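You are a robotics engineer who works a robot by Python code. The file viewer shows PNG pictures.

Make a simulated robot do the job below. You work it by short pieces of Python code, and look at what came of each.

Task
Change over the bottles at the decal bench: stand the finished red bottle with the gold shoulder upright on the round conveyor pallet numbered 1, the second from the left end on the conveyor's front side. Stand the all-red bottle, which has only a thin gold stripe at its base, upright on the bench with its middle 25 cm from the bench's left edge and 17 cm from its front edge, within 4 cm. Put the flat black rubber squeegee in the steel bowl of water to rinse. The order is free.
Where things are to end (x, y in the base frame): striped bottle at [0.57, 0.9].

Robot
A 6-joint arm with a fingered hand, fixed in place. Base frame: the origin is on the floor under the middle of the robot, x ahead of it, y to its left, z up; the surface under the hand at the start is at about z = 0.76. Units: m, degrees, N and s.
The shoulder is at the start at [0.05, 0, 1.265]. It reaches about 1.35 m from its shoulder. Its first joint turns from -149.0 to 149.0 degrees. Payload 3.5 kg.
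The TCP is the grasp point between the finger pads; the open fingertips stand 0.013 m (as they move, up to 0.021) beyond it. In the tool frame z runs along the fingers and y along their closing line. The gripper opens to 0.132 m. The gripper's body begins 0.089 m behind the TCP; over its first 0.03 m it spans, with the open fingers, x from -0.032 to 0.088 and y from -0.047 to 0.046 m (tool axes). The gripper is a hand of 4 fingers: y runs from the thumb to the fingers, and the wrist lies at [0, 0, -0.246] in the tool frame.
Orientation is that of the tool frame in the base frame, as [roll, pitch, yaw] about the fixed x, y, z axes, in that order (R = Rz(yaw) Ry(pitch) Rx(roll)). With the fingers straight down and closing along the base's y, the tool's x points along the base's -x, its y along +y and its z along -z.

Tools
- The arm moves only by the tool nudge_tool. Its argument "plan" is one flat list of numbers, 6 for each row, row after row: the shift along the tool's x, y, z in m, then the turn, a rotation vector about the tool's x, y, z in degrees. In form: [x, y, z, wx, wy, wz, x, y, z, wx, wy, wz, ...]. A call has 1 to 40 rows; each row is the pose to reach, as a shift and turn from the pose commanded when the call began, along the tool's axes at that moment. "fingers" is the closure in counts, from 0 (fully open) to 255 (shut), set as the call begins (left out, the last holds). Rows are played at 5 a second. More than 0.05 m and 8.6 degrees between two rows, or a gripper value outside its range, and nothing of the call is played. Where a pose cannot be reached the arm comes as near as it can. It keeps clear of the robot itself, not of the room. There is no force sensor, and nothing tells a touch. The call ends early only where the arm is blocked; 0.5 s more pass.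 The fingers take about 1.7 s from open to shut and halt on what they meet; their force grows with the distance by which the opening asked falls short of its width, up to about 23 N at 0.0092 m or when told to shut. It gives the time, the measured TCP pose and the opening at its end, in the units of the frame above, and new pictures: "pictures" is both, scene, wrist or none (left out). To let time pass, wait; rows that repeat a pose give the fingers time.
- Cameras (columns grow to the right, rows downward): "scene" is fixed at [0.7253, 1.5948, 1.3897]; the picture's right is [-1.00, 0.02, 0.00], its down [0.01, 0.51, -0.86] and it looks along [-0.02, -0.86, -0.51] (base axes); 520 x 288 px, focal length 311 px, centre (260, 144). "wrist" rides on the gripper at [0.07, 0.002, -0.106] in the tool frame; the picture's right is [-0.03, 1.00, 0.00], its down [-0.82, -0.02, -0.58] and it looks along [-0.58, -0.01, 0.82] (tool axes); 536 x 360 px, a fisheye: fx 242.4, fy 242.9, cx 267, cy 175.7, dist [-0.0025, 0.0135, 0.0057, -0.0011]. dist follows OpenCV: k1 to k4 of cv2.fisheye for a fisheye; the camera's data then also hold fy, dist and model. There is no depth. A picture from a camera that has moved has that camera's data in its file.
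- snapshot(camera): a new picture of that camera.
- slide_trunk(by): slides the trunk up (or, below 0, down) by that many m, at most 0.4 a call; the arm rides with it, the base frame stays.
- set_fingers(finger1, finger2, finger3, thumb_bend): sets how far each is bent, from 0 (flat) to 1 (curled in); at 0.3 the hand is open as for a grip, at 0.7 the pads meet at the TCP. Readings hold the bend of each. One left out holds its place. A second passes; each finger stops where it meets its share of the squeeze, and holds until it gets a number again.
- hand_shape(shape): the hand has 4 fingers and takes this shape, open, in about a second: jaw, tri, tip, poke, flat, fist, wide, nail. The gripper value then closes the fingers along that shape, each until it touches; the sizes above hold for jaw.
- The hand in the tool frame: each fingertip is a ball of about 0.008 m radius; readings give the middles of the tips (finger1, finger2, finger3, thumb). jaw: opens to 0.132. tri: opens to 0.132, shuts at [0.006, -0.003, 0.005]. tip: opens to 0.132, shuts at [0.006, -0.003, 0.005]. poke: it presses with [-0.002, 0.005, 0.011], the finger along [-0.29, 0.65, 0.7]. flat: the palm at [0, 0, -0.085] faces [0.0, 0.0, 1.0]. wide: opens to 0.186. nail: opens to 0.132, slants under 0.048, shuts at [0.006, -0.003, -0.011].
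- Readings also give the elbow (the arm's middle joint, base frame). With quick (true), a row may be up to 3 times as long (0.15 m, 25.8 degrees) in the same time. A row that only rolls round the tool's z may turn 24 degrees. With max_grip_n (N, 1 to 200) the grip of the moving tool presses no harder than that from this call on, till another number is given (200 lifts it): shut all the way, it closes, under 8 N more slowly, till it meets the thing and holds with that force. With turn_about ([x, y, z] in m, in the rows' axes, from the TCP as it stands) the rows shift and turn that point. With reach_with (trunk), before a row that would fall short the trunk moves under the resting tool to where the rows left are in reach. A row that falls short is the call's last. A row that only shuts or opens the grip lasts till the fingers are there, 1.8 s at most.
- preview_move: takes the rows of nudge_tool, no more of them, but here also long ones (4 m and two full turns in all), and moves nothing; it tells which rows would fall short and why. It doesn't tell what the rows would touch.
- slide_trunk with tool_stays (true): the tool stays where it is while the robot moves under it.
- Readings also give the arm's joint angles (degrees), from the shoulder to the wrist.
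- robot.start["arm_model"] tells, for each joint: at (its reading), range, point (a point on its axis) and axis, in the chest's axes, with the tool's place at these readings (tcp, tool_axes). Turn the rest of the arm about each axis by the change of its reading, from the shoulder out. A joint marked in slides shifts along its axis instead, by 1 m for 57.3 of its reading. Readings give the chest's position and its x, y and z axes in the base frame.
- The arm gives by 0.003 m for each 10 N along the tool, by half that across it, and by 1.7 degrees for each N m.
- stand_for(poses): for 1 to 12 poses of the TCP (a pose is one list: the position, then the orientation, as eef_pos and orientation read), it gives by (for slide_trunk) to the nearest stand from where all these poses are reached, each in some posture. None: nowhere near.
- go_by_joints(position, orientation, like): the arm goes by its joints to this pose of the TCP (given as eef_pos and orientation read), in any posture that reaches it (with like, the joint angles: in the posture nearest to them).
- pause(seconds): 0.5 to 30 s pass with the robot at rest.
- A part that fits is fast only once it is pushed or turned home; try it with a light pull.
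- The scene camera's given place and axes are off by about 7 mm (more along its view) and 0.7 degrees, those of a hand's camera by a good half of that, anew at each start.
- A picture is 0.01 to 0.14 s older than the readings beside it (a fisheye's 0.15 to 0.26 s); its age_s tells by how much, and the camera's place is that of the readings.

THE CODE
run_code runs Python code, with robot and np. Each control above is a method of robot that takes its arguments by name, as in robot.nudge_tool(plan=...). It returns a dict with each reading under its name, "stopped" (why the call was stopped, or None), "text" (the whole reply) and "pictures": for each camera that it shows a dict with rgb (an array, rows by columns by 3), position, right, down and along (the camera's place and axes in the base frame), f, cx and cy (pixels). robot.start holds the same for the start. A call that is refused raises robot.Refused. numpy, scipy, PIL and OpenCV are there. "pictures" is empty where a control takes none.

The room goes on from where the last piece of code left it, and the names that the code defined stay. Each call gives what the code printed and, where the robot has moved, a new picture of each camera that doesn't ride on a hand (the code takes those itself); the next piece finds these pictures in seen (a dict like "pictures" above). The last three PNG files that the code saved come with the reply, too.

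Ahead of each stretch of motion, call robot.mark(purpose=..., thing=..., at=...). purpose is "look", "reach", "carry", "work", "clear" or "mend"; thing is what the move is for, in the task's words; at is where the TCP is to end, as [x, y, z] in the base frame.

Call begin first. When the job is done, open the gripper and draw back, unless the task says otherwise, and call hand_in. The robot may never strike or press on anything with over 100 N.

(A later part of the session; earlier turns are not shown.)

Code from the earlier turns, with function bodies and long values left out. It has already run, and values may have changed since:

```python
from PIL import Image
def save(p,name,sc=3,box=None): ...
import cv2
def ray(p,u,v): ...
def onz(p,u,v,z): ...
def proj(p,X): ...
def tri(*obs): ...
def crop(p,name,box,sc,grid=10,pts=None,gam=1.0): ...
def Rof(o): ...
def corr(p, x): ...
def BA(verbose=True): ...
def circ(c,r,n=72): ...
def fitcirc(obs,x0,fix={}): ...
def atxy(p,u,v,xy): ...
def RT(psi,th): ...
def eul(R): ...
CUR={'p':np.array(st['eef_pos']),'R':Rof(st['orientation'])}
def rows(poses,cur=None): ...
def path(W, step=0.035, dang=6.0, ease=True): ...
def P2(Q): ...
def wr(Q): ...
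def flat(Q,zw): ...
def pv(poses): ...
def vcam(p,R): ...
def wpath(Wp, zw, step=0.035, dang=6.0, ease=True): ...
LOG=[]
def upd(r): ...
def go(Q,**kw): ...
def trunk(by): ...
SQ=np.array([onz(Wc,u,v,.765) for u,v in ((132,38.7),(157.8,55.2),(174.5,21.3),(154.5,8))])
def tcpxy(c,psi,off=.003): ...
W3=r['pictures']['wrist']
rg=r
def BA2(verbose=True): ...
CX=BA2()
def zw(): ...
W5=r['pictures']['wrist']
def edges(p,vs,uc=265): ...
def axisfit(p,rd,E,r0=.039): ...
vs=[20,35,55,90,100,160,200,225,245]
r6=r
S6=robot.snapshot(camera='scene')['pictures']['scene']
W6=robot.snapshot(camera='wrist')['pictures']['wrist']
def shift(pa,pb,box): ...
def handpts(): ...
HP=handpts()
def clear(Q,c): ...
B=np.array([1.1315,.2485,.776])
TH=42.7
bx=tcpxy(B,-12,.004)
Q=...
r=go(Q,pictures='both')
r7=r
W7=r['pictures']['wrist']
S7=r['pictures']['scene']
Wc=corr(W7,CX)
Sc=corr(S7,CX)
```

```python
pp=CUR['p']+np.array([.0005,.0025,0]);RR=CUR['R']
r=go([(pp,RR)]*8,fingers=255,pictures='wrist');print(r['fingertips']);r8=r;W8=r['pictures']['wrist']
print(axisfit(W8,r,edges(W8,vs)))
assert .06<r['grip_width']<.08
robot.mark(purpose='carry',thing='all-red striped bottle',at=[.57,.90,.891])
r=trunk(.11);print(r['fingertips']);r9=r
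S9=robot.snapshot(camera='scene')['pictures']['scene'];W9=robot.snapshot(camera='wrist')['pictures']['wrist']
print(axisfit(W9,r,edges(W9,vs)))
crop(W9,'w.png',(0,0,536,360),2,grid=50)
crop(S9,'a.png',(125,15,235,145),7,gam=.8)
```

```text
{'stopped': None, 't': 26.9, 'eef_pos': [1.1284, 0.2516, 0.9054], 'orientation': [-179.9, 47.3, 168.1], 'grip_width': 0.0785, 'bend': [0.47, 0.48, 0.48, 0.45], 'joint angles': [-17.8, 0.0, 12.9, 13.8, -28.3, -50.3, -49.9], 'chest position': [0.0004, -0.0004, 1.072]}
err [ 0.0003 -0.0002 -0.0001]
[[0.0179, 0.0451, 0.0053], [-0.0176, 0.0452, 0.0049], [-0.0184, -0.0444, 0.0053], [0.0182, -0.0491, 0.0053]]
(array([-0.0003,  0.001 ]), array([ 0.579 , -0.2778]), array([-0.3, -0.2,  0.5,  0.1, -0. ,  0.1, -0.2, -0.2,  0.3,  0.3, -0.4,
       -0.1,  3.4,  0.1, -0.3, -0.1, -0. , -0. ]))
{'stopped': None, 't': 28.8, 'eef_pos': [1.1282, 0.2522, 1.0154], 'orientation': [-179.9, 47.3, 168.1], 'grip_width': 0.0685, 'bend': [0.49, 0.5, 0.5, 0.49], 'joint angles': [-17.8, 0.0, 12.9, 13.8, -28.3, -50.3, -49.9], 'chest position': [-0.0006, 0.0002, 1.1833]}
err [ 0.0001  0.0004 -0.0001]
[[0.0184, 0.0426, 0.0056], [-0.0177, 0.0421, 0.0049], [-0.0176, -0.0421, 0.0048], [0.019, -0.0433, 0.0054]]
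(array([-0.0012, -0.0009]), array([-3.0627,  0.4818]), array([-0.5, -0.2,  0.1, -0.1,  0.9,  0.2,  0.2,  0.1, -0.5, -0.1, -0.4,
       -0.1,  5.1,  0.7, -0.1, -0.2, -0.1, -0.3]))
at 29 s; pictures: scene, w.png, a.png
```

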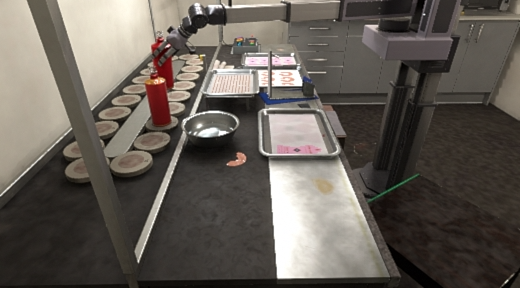

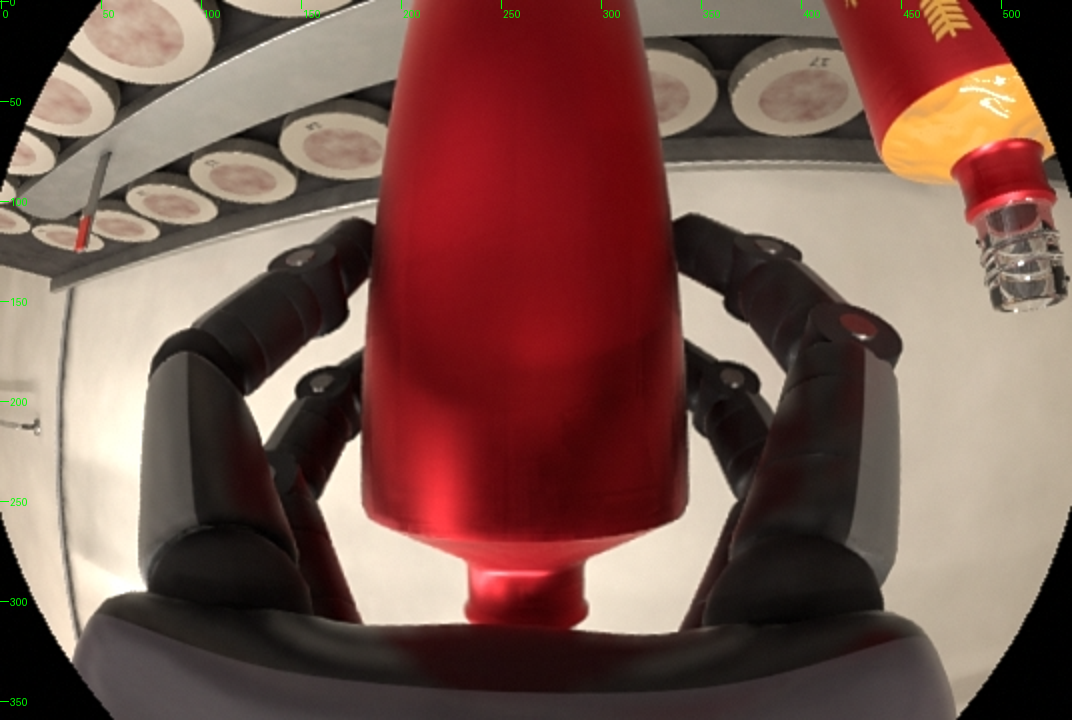

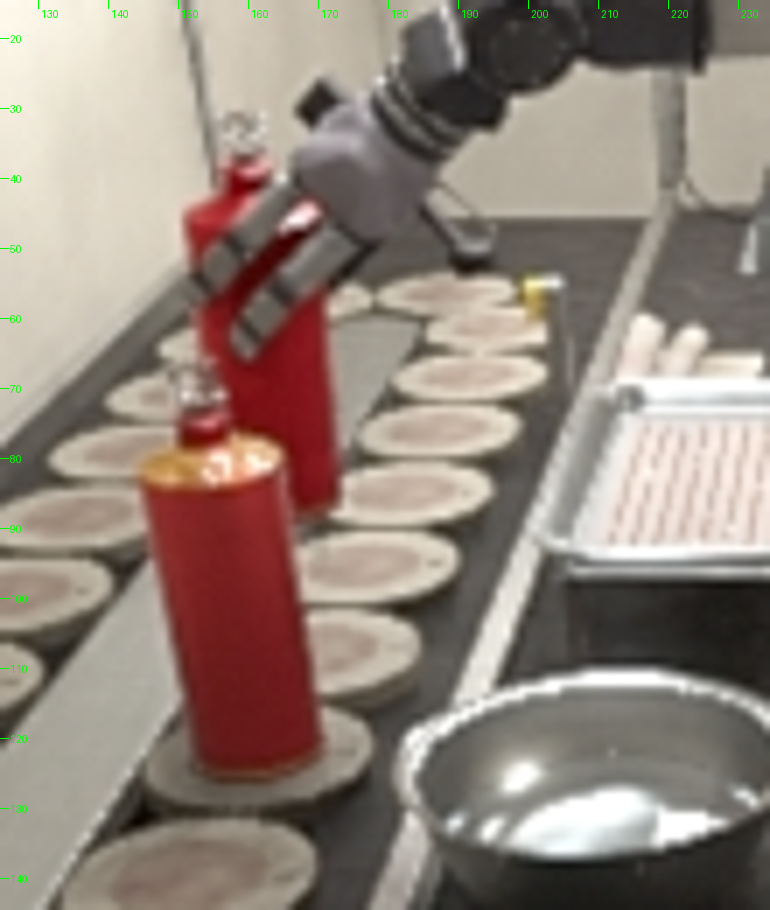

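```python
def shoulder(p,rd,uv,E=None):
    # height of the near shoulder edge over the TCP, along the bottle's axis
    off,tl,_=axisfit(p,rd,E or edges(p,vs));tcp=np.array(rd['eef_pos']);c=tcp+[off[0],off[1],0];ax=np.array([*np.radians(tl),1]);ax/=np.linalg.norm(ax)
    o,d=ray(corr(p,CX),*uv);M=np.eye(3)-np.outer(ax,ax);a=M@d;b=M@(o-c)
    t=(-(a@b)-np.sqrt((a@b)**2-(a@a)*(b@b-.039**2)))/(a@a);return (o+t*d-c)@ax
o=Image.new('RGB',(1500,600))
for i,p in enumerate((W3,W7,W9)):
    crop(p,'t.png',(215,220,315,340),5,grid=10,gam=.7);o.paste(Image.open('t.png'),(500*i,0))
o.save('t.png')
print(shoulder(W3,rg,(265,291.5)),shoulder(W6,r6,(265,291)),shoulder(W7,r7,(267,290)),shoulder(W9,r9,(263,270.5)))
```

```text
0.05433690705598436 0.054484258850102524 0.05484015862175976 0.04834461029826172
at 29 s; pictures: t.png
```

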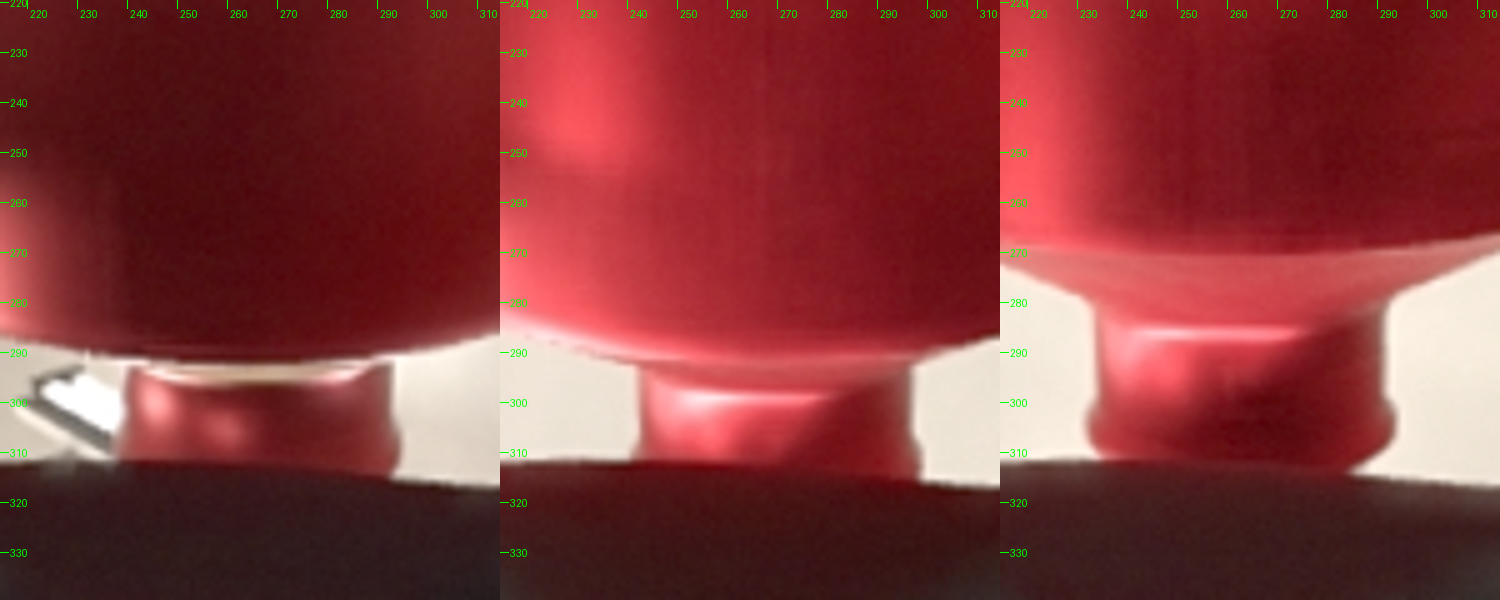

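```python
Q=wpath([[CUR['p'][0],CUR['p'][1],-12,TH],[1.04,.283,-8,TH],[.95,.375,3,TH],[.76,.63,27,44.5],[.57,.90,50,47]],zw(),step=.042)
print(len(Q),pv(P2(Q)),np.linalg.norm(Q[:,:2]-[1.127,.402],axis=1).min(),Q[-1])
r=go(Q,pictures='both');print(r['fingertips']);r10=r
W10=r['pictures']['wrist'];S10=r['pictures']['scene']
print(axisfit(W10,r,edges(W10,vs)))
Sc=corr(S10,CX)
crop(W10,'w.png',(0,0,536,360),2,grid=50)
crop(S10,'a.png',(250,40,420,240),5,gam=.8,grid=20,pts=np.vstack([proj(Sc,circ([.57,.9,z],.039,24)) for z in (.761,CUR['p'][2]-.137,CUR['p'][2]+.048)]))
```

```text
23 every row is in reach 0.14506131349883702 [ 0.57    0.9     1.0024 50.     47.    ]
{'stopped': None, 't': 30.8, 'eef_pos': [0.9071, 0.4272, 1.015], 'orientation': [-179.9, 46.9, -171.7], 'grip_width': 0.0682, 'bend': [0.49, 0.5, 0.5, 0.49], 'joint angles': [-30.6, 0.0, 8.4, 9.2, -22.1, -47.4, -59.0], 'chest position': [-0.0007, 0.0, 1.1833]}
err [ 0.3371 -0.4728  0.0126]
[[0.0184, 0.0426, 0.0056], [-0.0177, 0.0421, 0.0049], [-0.0184, -0.0408, 0.0055], [0.019, -0.0433, 0.0054]]
(array([-0.0009, -0.0019]), array([-3.535, -0.55 ]), array([ 0.1, -0.5, -0.5,  0.1,  0.3,  0.3,  0.1, -0. , -0. ,  0.3, -0.4,
       -0.5,  6.9,  0.6, -0.2, -0.3, -0.2, -0.1]))
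at 31 s; pictures: scene, w.png, a.png
```

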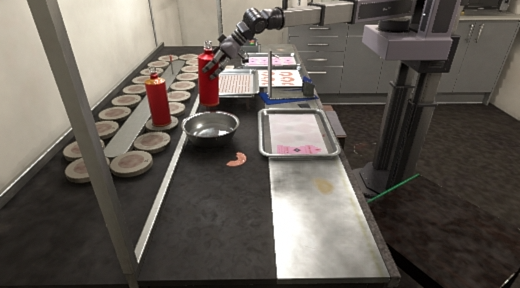

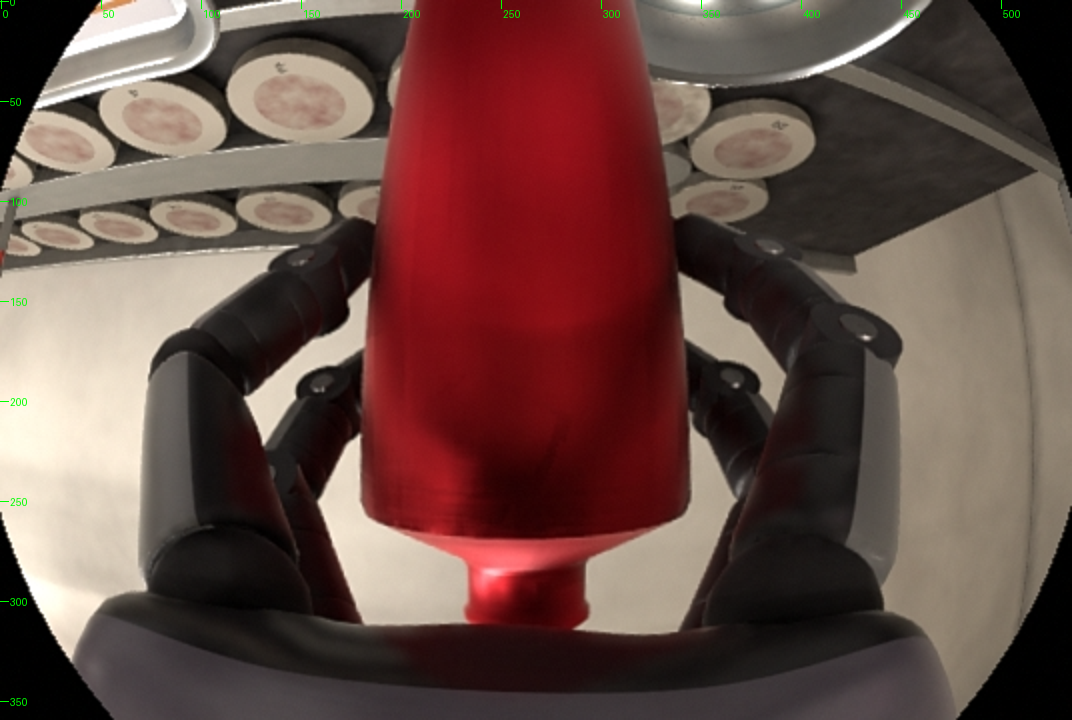

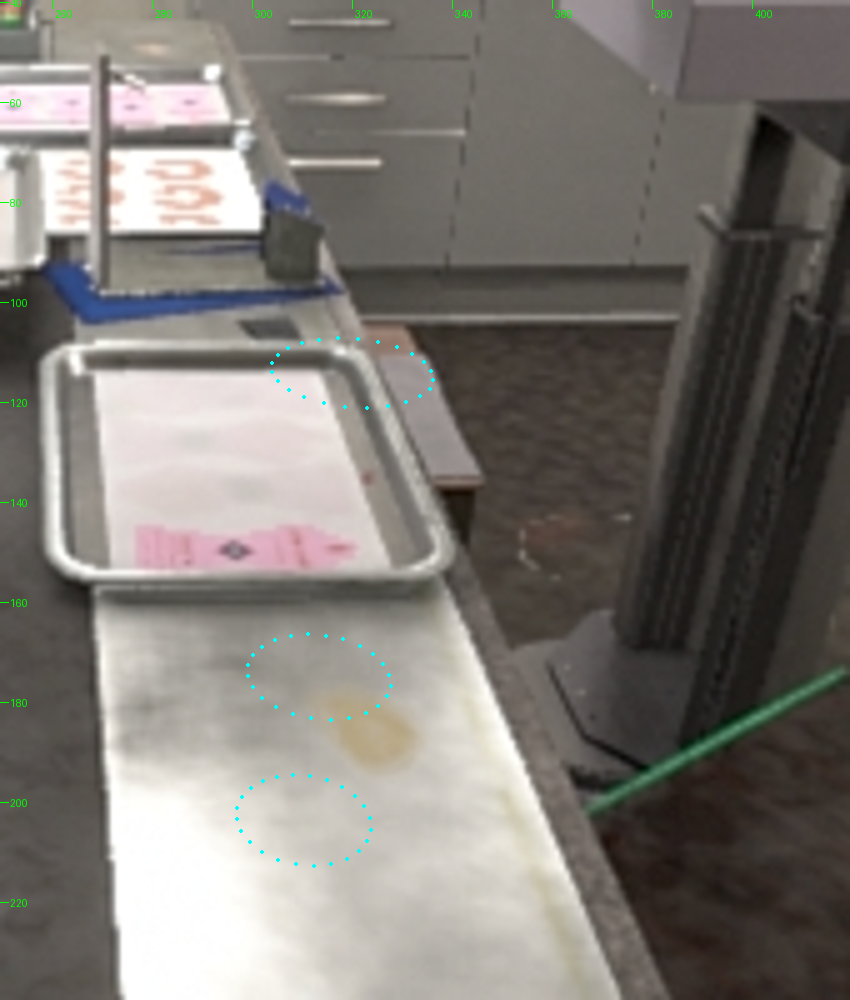

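```python
print(r10['text']);print(Q.round(4))
```

```text
t: 30.8
eef_pos: [0.9071, 0.4272, 1.015]
orientation: [-179.9, 46.9, -171.7]
grip_width: 0.0682
shape: jaw
bend: [0.49, 0.5, 0.5, 0.49]
fingertips: [[0.0184, 0.0426, 0.0056], [-0.0177, 0.0421, 0.0049], [-0.0184, -0.0408, 0.0055], [0.019, -0.0433, 0.0054]]
joint angles: [-30.6, 0.0, 8.4, 9.2, -22.1, -47.4, -59.0]
elbow: [0.6413, 0.3477, 1.1846]
out of reach, approached as far as the arm can: row 8 (row 8: the arm can't take that pose from this posture; short by 0.011 m and 1.0 degrees)
joints allow a turn about the tool's z of: [230.0, -110.0]
trunk travel left (down, up): [-0.848, 0.122]
chest position: [-0.0007, 0.0, 1.1833]
chest axes: [[1.0, 0.0, -0.0006], [0.0, 1.0, 0.0], [0.0006, 0.0, 1.0]]
[[  1.11     0.2555   1.0155 -11.4921  42.7   ]
 [  1.0767   0.2659   1.0155 -10.1489  42.7   ]
 [  1.0396   0.2832   1.0155  -7.9712  42.7   ]
 [  1.0073   0.3083   1.0155  -4.8335  42.7   ]
 [  0.9799   0.3389   1.0155  -1.1269  42.7   ]
 [  0.9538   0.3705   1.0155   2.5133  42.7   ]
 [  0.9273   0.4018   1.0154   5.8274  42.7391]
 [  0.9018   0.4339   1.015    9.0517  42.8718]
 [  0.877    0.4666   1.0143  12.203   43.0785]
 [  0.8527   0.4997   1.0135  15.2931  43.339 ]
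 [  0.8289   0.533    1.0126  18.3346  43.6334]
 [  0.8052   0.5665   1.0116  21.3404  43.9423]
 [  0.7815   0.6      1.0107  24.3238  44.2465]
 [  0.7576   0.6333   1.0098  27.2976  44.5267]
 [  0.7336   0.6666   1.009   30.2543  44.7996]
 [  0.7097   0.6999   1.0081  33.183   45.0844]
 [  0.686    0.7334   1.0072  36.0832  45.3808]
 [  0.6623   0.7669   1.0063  38.9543  45.6881]
 [  0.6388   0.8005   1.0054  41.7958  46.0059]
 [  0.6153   0.8341   1.0044  44.607   46.3337]
 [  0.592    0.8679   1.0034  47.3875  46.6711]
 [  0.5769   0.8898   1.0027  49.1781  46.8953]
 [  0.57     0.9      1.0024  50.      47.    ]]
at 31 s; pictures: none, as the robot has not moved
```

```python
import re,ast
def cmdpose():
    def ft(row):
        t=robot.preview_move(plan=row)['text'];return np.array(ast.literal_eval(re.search(r'\(base frame\): (\[\[.*?\]\])',t).group(1))).mean(0)
    cols=[(ft([float(v) for v in 1.5*e]+[0,0,0])-ft([float(v) for v in -1.5*e]+[0,0,0]))/3 for e in np.eye(3)]
    U,_,V=np.linalg.svd(np.stack(cols,1));R=U@V
    return ft([0]*6)-R@np.array(LOG[-1]['fingertips']).mean(0),R
pc,Rc=cmdpose();print(pc,eul(Rc),(pc-.246*Rc[:,2]))
```

```text
[0.9074 0.4253 1.0176] [-179.9105   46.9833 -171.5775] [0.7294 0.3994 1.1855]
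at 31 s; pictures: scene
```

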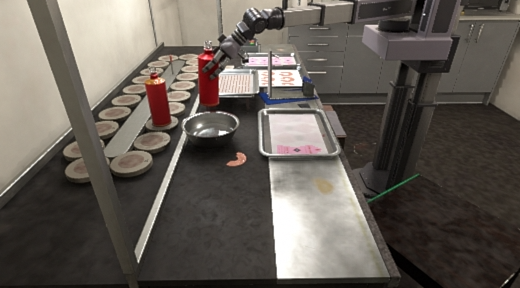

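```python
CUR['p'],CUR['R']=pc,Rc
for dz in np.arange(-.008,.0081,.001):print(round(dz,3),pv([(pc+[0,0,dz],Rc)])[:30],end=' | ')
print()
for z in np.arange(1.178,1.1901,.001):
    Q=wpath([[pc[0],pc[1],8.4,43.0],[.76,.63,27,44.7],[.57,.90,50,46.7]],z,step=.036)
    print(round(z,3),pv(P2(Q))[:110])
```

```text
-0.008 would fall short: row 1 (row 1 | -0.007 would fall short: row 1 (row 1 | -0.006 would fall short: row 1 (row 1 | -0.005 would fall short: row 1 (row 1 | -0.004 every row is in reach | -0.003 every row is in reach | -0.002 every row is in reach | -0.001 every row is in reach | 0.0 every row is in reach | 0.001 every row is in reach | 0.002 every row is in reach | 0.003 would fall short: row 1 (row 1 | 0.004 would fall short: row 1 (row 1 | 0.005 would fall short: row 1 (row 1 | 0.006 would fall short: row 1 (row 1 | 0.007 would fall short: row 1 (row 1 | 0.008 would fall short: row 1 (row 1 | 
1.178 would fall short: row 1, 2, 3, 4, 5, 6, 7, 8, 9, 10, 11, 12, 13 (row 1: the arm can't take that pose from this
1.179 would fall short: row 1, 2, 3, 4, 5, 6, 7, 8, 9, 10, 11, 12 (row 1: the arm can't take that pose from this pos
1.18 would fall short: row 1, 2, 3, 4, 5, 6, 7, 9 (row 1: the arm can't take that pose from this posture; short by 
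1.181 every row is in reach
1.182 every row is in reach
1.183 every row is in reach
1.184 would fall short: row 16, 17, 18 (row 16: the arm can't take that pose from this posture; short by 0.023 m and
1.185 would fall short: row 14, 15, 16, 17, 18, 19 (row 14: the arm can't take that pose from this posture; short by
1.186 would fall short: row 12, 13, 14, 15, 16, 17, 18, 19 (row 12: the arm can't take that pose from this posture; 
1.187 would fall short: row 2, 4, 7, 8, 9, 10, 11, 12, 13, 14, 15, 16, 17, 18, 19 (row 2: the arm can't take that po
1.188 would fall short: row 1, 2, 3, 4, 5, 6, 7, 8, 9, 10, 11, 12, 13, 14, 15, 16, 17, 18, 19 (row 1: the arm can't 
1.189 would fall short: row 1, 2, 3, 4, 5, 6, 7, 8, 9, 10, 11, 12, 13, 14, 15, 16, 17, 18, 19 (row 1: the arm can't 
1.19 would fall short: row 1, 2, 3, 4, 5, 6, 7, 8, 9, 10, 11, 12, 13, 14, 15, 16, 17, 18, 19 (row 1: the arm can't
at 31 s; pictures: scene
```

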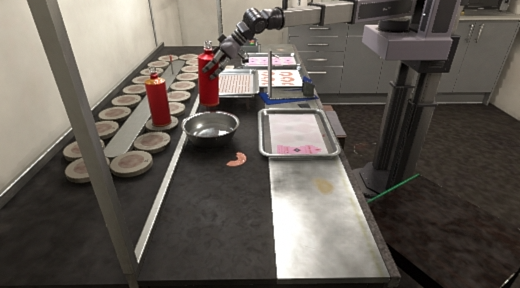

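```python
def band(q):
    ok=[dz for dz in np.arange(-.012,.0121,.001) if pv([(q[:3]+[0,0,dz],RT(q[3],q[4]))]).startswith('every')]
    return (min(ok),max(ok)) if ok else None
def centre(Q,n=4):
    idx=np.unique(np.linspace(0,len(Q)-1,n).round().astype(int));b=[band(Q[i]) for i in idx];print('bands',np.round(b,3).tolist())
    Q=Q.copy();Q[:,2]+=np.interp(np.arange(len(Q)),idx,np.mean(b,1));return Q
Q=wpath([[pc[0],pc[1],8.4,43.0],[.76,.63,27,44.7],[.57,.90,50,46.7]],1.183,step=.036)
Qc=centre(Q);print(pv(P2(Qc)))
```

```text
bands [[-0.002, 0.004], [-0.002, 0.003], [-0.002, 0.003], [-0.003, 0.002]]
every row is in reach
at 31 s; pictures: scene
```

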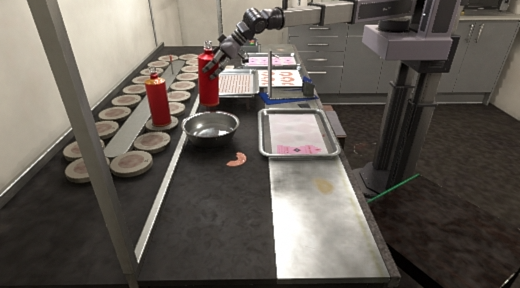

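```python
def best(Q):
    ok=[dz for dz in np.arange(-.005,.0051,.0005) if pv(P2(Q+[0,0,dz,0,0])).startswith('every')]
    print('ok offsets',np.round([min(ok),max(ok)],4));return Q+[0,0,(min(ok)+max(ok))/2,0,0]
def go(Q,**kw):
    poses=P2(Q) if not isinstance(Q,list) else Q
    r=robot.nudge_tool(plan=rows(poses),**kw);upd(r)
    if r['stopped'] is None and 'out of reach' not in r['text']:CUR['p'],CUR['R']=np.array(poses[-1][0]),poses[-1][1]
    else:print(r['text']);CUR['p'],CUR['R']=cmdpose()
    print('err',np.array(r['eef_pos'])-CUR['p'])
    return r
Qb=best(Qc)
r=go(Qb,pictures='both');print(r['fingertips']);r10=r
W10=r['pictures']['wrist'];S10=r['pictures']['scene']
print(axisfit(W10,r,edges(W10,vs)))
Sc=corr(S10,CX)
crop(W10,'w.png',(0,0,536,360),2,grid=50)
crop(S10,'a.png',(250,40,420,240),5,gam=.8,grid=20,pts=np.vstack([proj(Sc,circ([.57,.9,z],.039,24)) for z in (.761,CUR['p'][2]-.137,CUR['p'][2]+.048)]))
```

```text
ok offsets [-0.003   0.0005]
{'stopped': None, 't': 35.7, 'eef_pos': [0.5707, 0.9016, 1.0044], 'orientation': [-179.9, 43.2, -130.1], 'grip_width': 0.068, 'bend': [0.49, 0.5, 0.5, 0.49], 'joint angles': [-61.9, 0.0, 10.9, 11.7, -11.3, -47.9, -73.6], 'chest position': [-0.001, 0.0005, 1.1833]}
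err [0.0007 0.0016 0.0022]
[[0.0184, 0.0426, 0.0056], [-0.0176, 0.0406, 0.004], [-0.0184, -0.0408, 0.0055], [0.019, -0.0433, 0.0054]]
(array([-0.0003, -0.0025]), array([-1.8953, -1.8222]), array([-0. , -0.1, -0.2, -0.3, -0.1,  0.3,  0.4,  0.2,  0.1, -0.1, -0.3,
        0.1,  3.5,  7.9, -0.1, -0.3, -0.7, -0.6]))
at 36 s; pictures: scene, w.png, a.png
```

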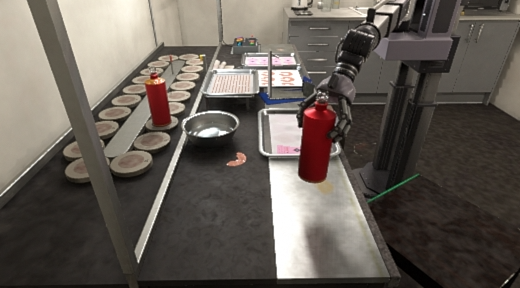

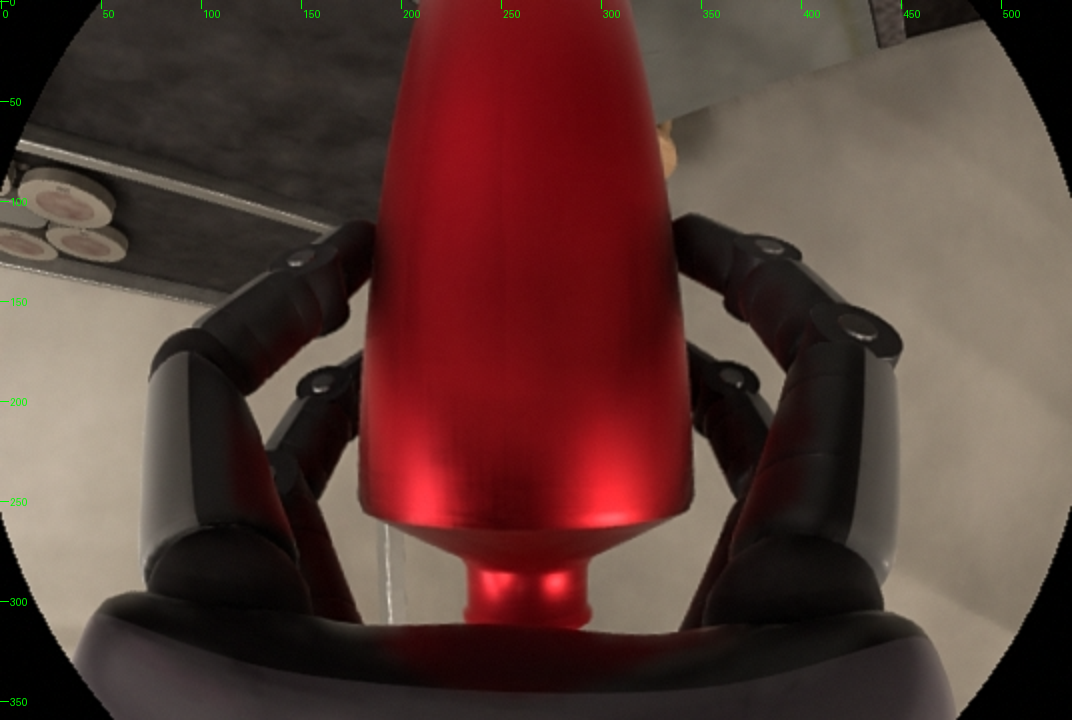

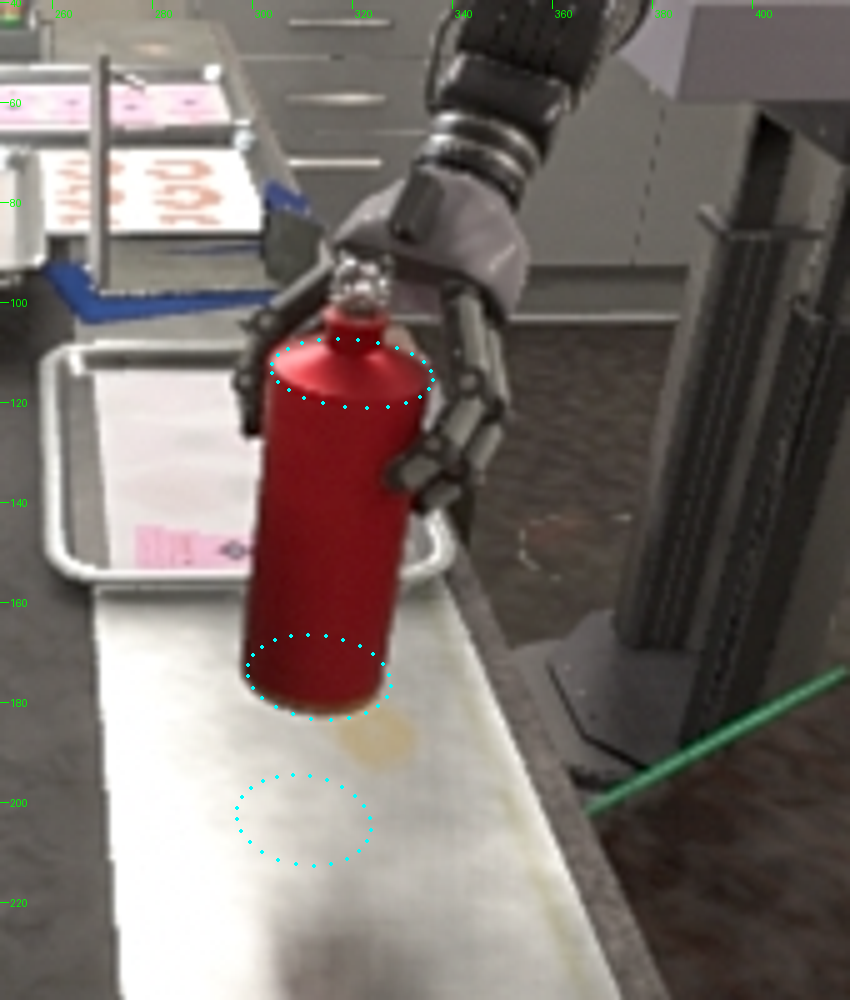

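```python
E=edges(W10,[20,35,55,100,130,160,225,240])
print(axisfit(W10,r10,E));sh=shoulder(W10,r10,(263,265),E);print(sh)
Es=edges(S10,[122,126,146,150,160,165,170],uc=315);print(Es)
base=r10['eef_pos'][2]+sh-(.1296+.0543);print('base',base)
by=.7605-base
r=trunk(by);r11=r;print(r['fingertips'])
S11=robot.snapshot(camera='scene')['pictures']['scene'];W11=robot.snapshot(camera='wrist')['pictures']['wrist']
E=edges(W11,[20,35,55,100,130,160,225,240]);print(axisfit(W11,r11,E))
o=Image.new('RGB',(1400,700))
for i,p in enumerate((W10,W11)):
    crop(p,'t.png',(175,200,350,375),4,grid=10,gam=.7);o.paste(Image.open('t.png'),(700*i,0))
o.save('t.png')
crop(S11,'a.png',(270,100,370,230),7,gam=.8,grid=20,pts=np.vstack([proj(Sc,circ([.57,.9,z],.039,24)) for z in (.761,.945)]))
```

```text
(array([-0.0001, -0.0023]), array([-1.7314, -1.6467]), array([-0. , -0.2, -0.2, -0.3, -0.1,  0.3,  0.2, -0.1,  9.3,  2.3, -0.2,
        0.2,  0.1, -0.2, -0.5, -0.4]))
0.048433362138225536
[(122, 300.5, 334.5), (126, 299.5, 334.5), (146, 300.5, 331.5), (150, 299.5, 330.5), (160, 298.5, 328.5), (165, 298.5, 327.5), (170, 298.5, 326.5)]
base 0.8689333621382256
{'stopped': None, 't': 37.5, 'eef_pos': [0.5707, 0.902, 0.8972], 'orientation': [-180.0, 43.5, -130.0], 'grip_width': 0.068, 'bend': [0.49, 0.5, 0.5, 0.49], 'joint angles': [-61.9, 0.0, 10.9, 11.7, -11.1, -47.7, -73.7], 'chest position': [0.0003, -0.0009, 1.0754]}
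err [0.0007 0.002  0.0034]
[[0.0184, 0.0426, 0.0056], [-0.0178, 0.0411, 0.0059], [-0.0184, -0.0408, 0.0055], [0.019, -0.0433, 0.0054]]
(array([ 0.001 , -0.0055]), array([-1.0486, -1.1568]), array([-0.1, -0. , -0.2, -0.1, -0.1,  0. ,  0.3, -0.1,  9.1,  1.4,  0. ,
       -0.1, -0.1, -0.2, -0.6,  0. ]))
at 38 s; pictures: scene, t.png, a.png
```

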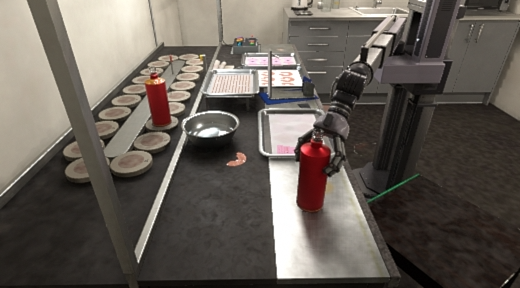

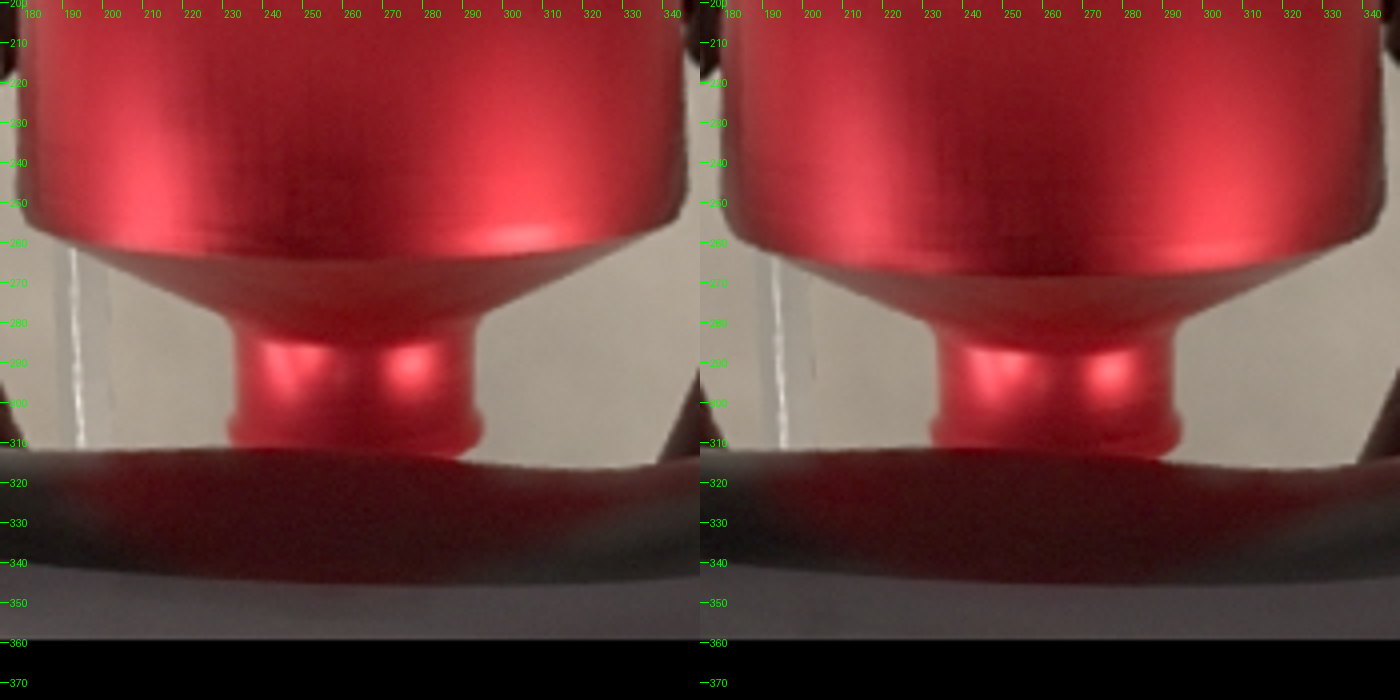

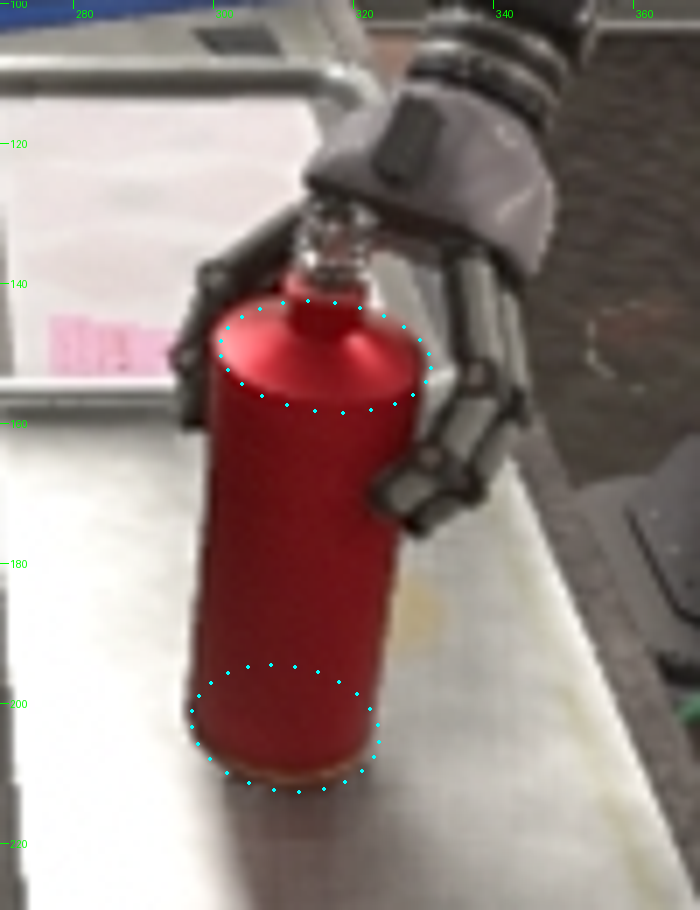

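```python
robot.mark(purpose='clear',thing='all-red striped bottle',at=[.506,.815,.885])
r=robot.nudge_tool(plan=[0,0,0,0,0,0],fingers=0);upd(r)
assert r['grip_width']>.125
CUR['p'],CUR['R']=cmdpose();print(CUR['p'],eul(CUR['R']),zw())
Q=wpath([[CUR['p'][0],CUR['p'][1],50,46.7],[.535,.858,50,47.5],[.503,.80,47,51]],zw(),step=.036)
print(clear(Q,np.array([.572,.90])))
Q=best(Q)
r=go(Q)
robot.mark(purpose='reach',thing='flat black rubber squeegee',at=[.494,.21,.765])
r=robot.hand_shape(shape='nail');upd(r);print(r['fingertips'])
S12=robot.snapshot(camera='scene')['pictures']['scene'];W12=robot.snapshot(camera='wrist')['pictures']['wrist']
save(W12,'w.png',2)
crop(S12,'a.png',(270,80,400,230),6,gam=.8,grid=20,pts=np.vstack([proj(Sc,circ([.57,.9,z],.039,24)) for z in (.761,.945)]))
```

```text
{'stopped': None, 't': 39.9, 'eef_pos': [0.5708, 0.9017, 0.895], 'orientation': [-179.9, 43.4, -130.0], 'grip_width': 0.1314, 'bend': [0.3, 0.29, 0.3, 0.3], 'joint angles': [-61.9, 0.0, 10.9, 11.7, -11.3, -47.9, -73.6], 'chest position': [-0.0009, 0.0001, 1.074]}
[0.5707 0.9008 0.8959] [-179.9821   43.1564 -129.9843] 1.0753958060039586
[0.018 0.025 0.039 0.053 0.063 0.067]
ok offsets [-0.0035  0.0015]
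{'stopped': None, 't': 41.6, 'eef_pos': [0.5023, 0.7993, 0.8835], 'orientation': [-179.8, 39.2, -133.0], 'grip_width': 0.1314, 'bend': [0.3, 0.29, 0.3, 0.3], 'joint angles': [-63.2, 0.0, 7.9, 8.6, -13.0, -52.6, -69.3], 'chest position': [-0.0009, 0.0002, 1.074]}
err [-0.0007 -0.0007  0.0003]
{'stopped': None, 't': 42.5, 'eef_pos': [0.5025, 0.7993, 0.8836], 'orientation': [-179.8, 39.2, -133.0], 'grip_width': 0.1314, 'bend': [0.3, 0.29, 0.3, 0.3], 'joint angles': [-63.2, 0.0, 7.9, 8.6, -12.9, -52.7, -69.4], 'chest position': [-0.0009, 0.0001, 1.074]}
[[0.018, 0.0741, 0.0051], [-0.0179, 0.0747, 0.0065], [-0.018, -0.0741, 0.0058], [0.0177, -0.074, 0.0044]]
at 42 s; pictures: scene, w.png, a.png
```

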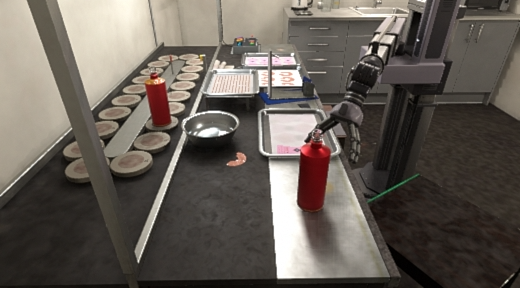

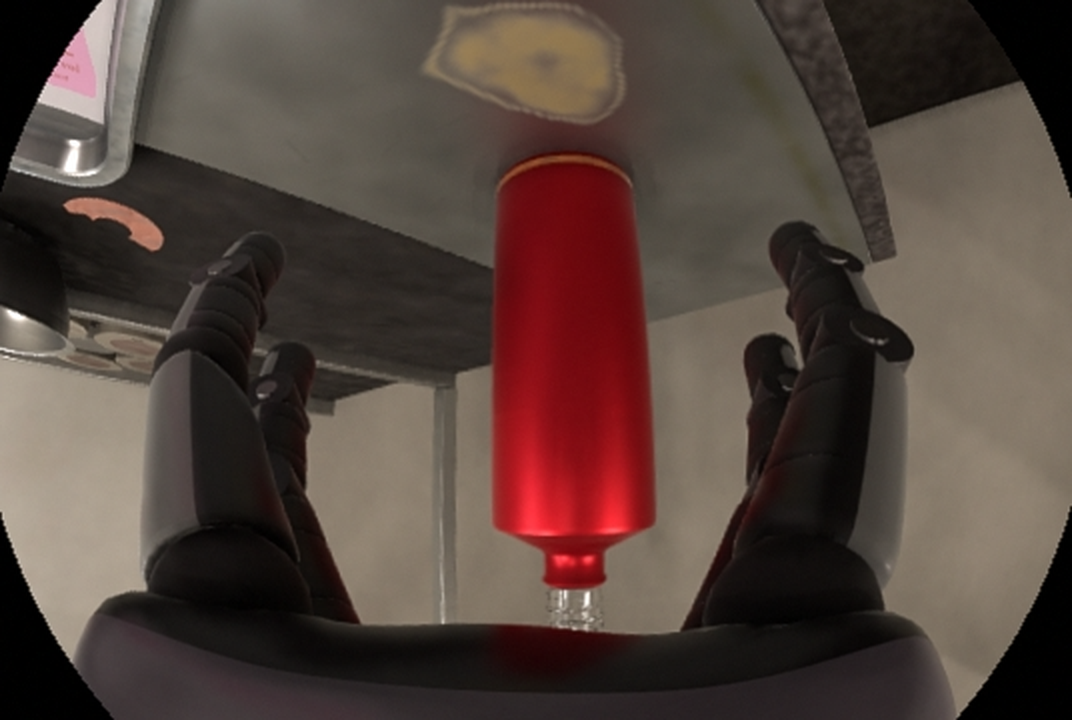

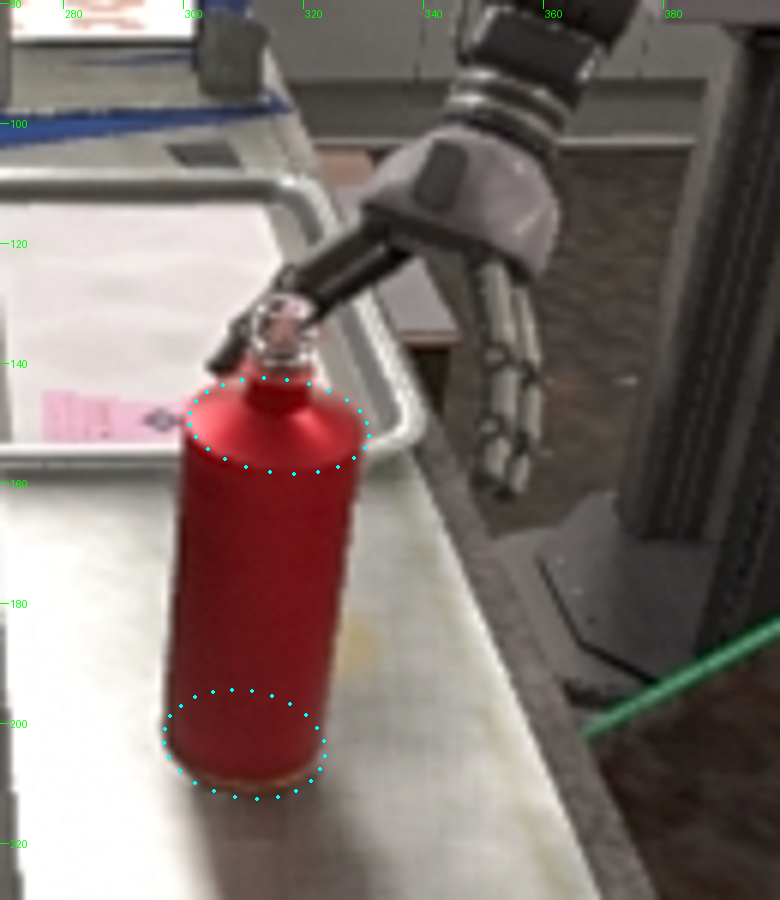

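```python
CUR['p'],CUR['R']=cmdpose();print(CUR['p'],eul(CUR['R']),zw())
Q=wpath([[CUR['p'][0],CUR['p'][1],47,51],[.50,.60,12,68],[.495,.38,-42,84],[.4927,.2167,-78.5,90]],zw(),step=.038,dang=7)
print(len(Q),wr(Q)[:,0].round(2),Q[:,2].round(3))
Q=best(Q)
r=go(Q,fingers=158,pictures='both');print(r['fingertips']);r13=r
W13=r['pictures']['wrist'];S13=r['pictures']['scene']
Wc=corr(W13,CX);tp=np.array(r['eef_pos'])+np.array(r['fingertips'])@Rof(r['orientation']).T;print(tp)
crop(W13,'w.png',(0,0,536,360),2,grid=50,pts=np.vstack([proj(Wc,SQ),proj(Wc,tp)]))
crop(S13,'a.png',(260,20,360,125),9,gam=.8)
```

```text
[0.503  0.8001 0.8832] [ 179.9867   38.9917 -133.0093] 1.0744047571916857
21 [0.76 0.75 0.73 0.72 0.7  0.69 0.68 0.66 0.65 0.64 0.63 0.62 0.61 0.59
 0.58 0.56 0.54 0.52 0.51 0.5  0.49] [0.879 0.872 0.865 0.858 0.853 0.848 0.844 0.841 0.838 0.836 0.834 0.832
 0.831 0.83  0.83  0.829 0.829 0.829 0.828 0.828 0.828]
ok offsets [-0.002 -0.   ]
{'stopped': None, 't': 47.2, 'eef_pos': [0.4938, 0.2178, 0.8272], 'orientation': [179.9, 0.0, 101.7], 'grip_width': 0.0505, 'bend': [0.58, 0.58, 0.58, 0.4], 'joint angles': [-26.1, 0.0, 0.1, 0.7, 0.0, -90.0, 14.5], 'chest position': [-0.0, -0.0004, 1.0732]}
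err [ 0.0011  0.0011 -0.0002]
[[0.0183, 0.0335, -0.0084], [-0.0179, 0.0332, -0.0085], [-0.0174, -0.0326, -0.0088], [0.0177, -0.0328, -0.0092]]
[[0.5229 0.2425 0.8357]
 [0.5299 0.207  0.8358]
 [0.4654 0.1941 0.8359]
 [0.4581 0.2285 0.8363]]
at 47 s; pictures: scene, w.png, a.png
```

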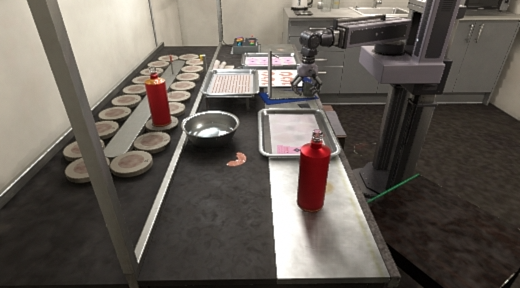

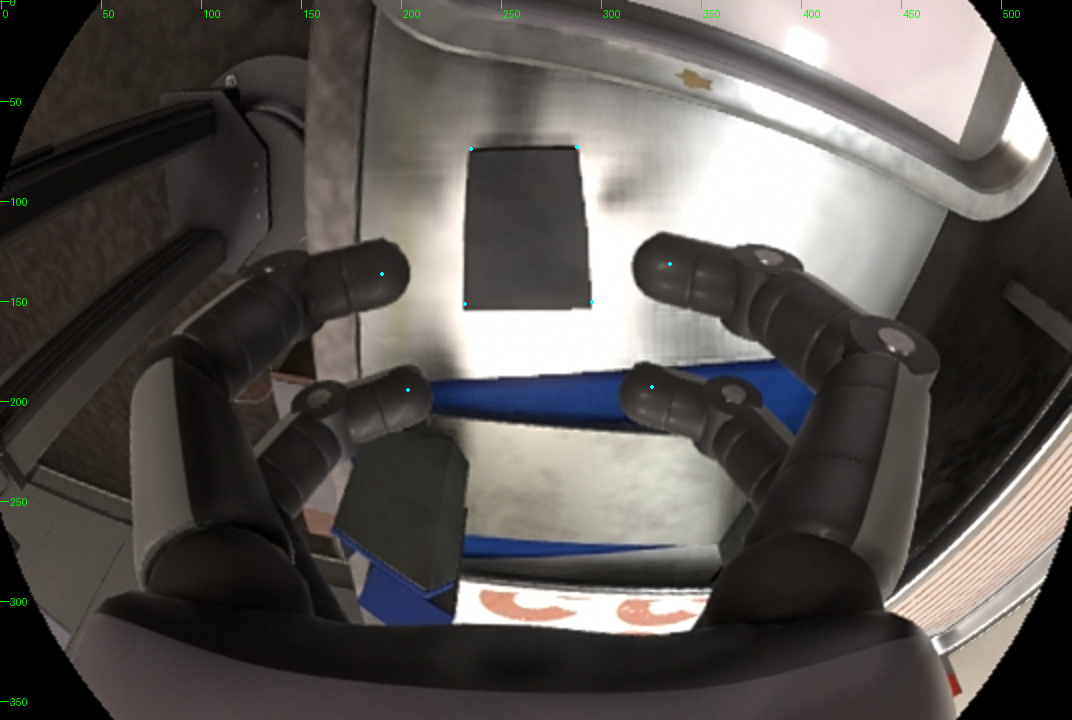

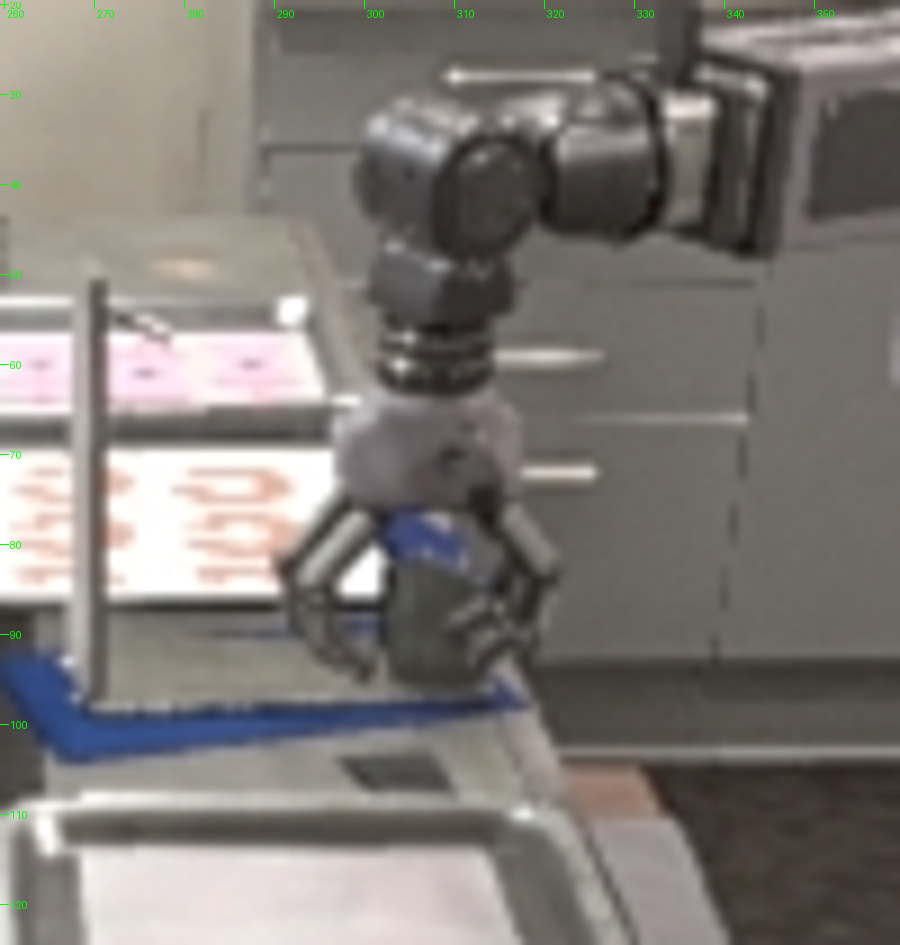

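```python
crop(W13,'a.png',(215,55,315,170),10,gam=.7)
crop(W13,'b.png',(140,100,400,230),5,grid=20,gam=.6,pts=proj(Wc,tp))
```

```text
at 47 s; pictures: a.png, b.png
```

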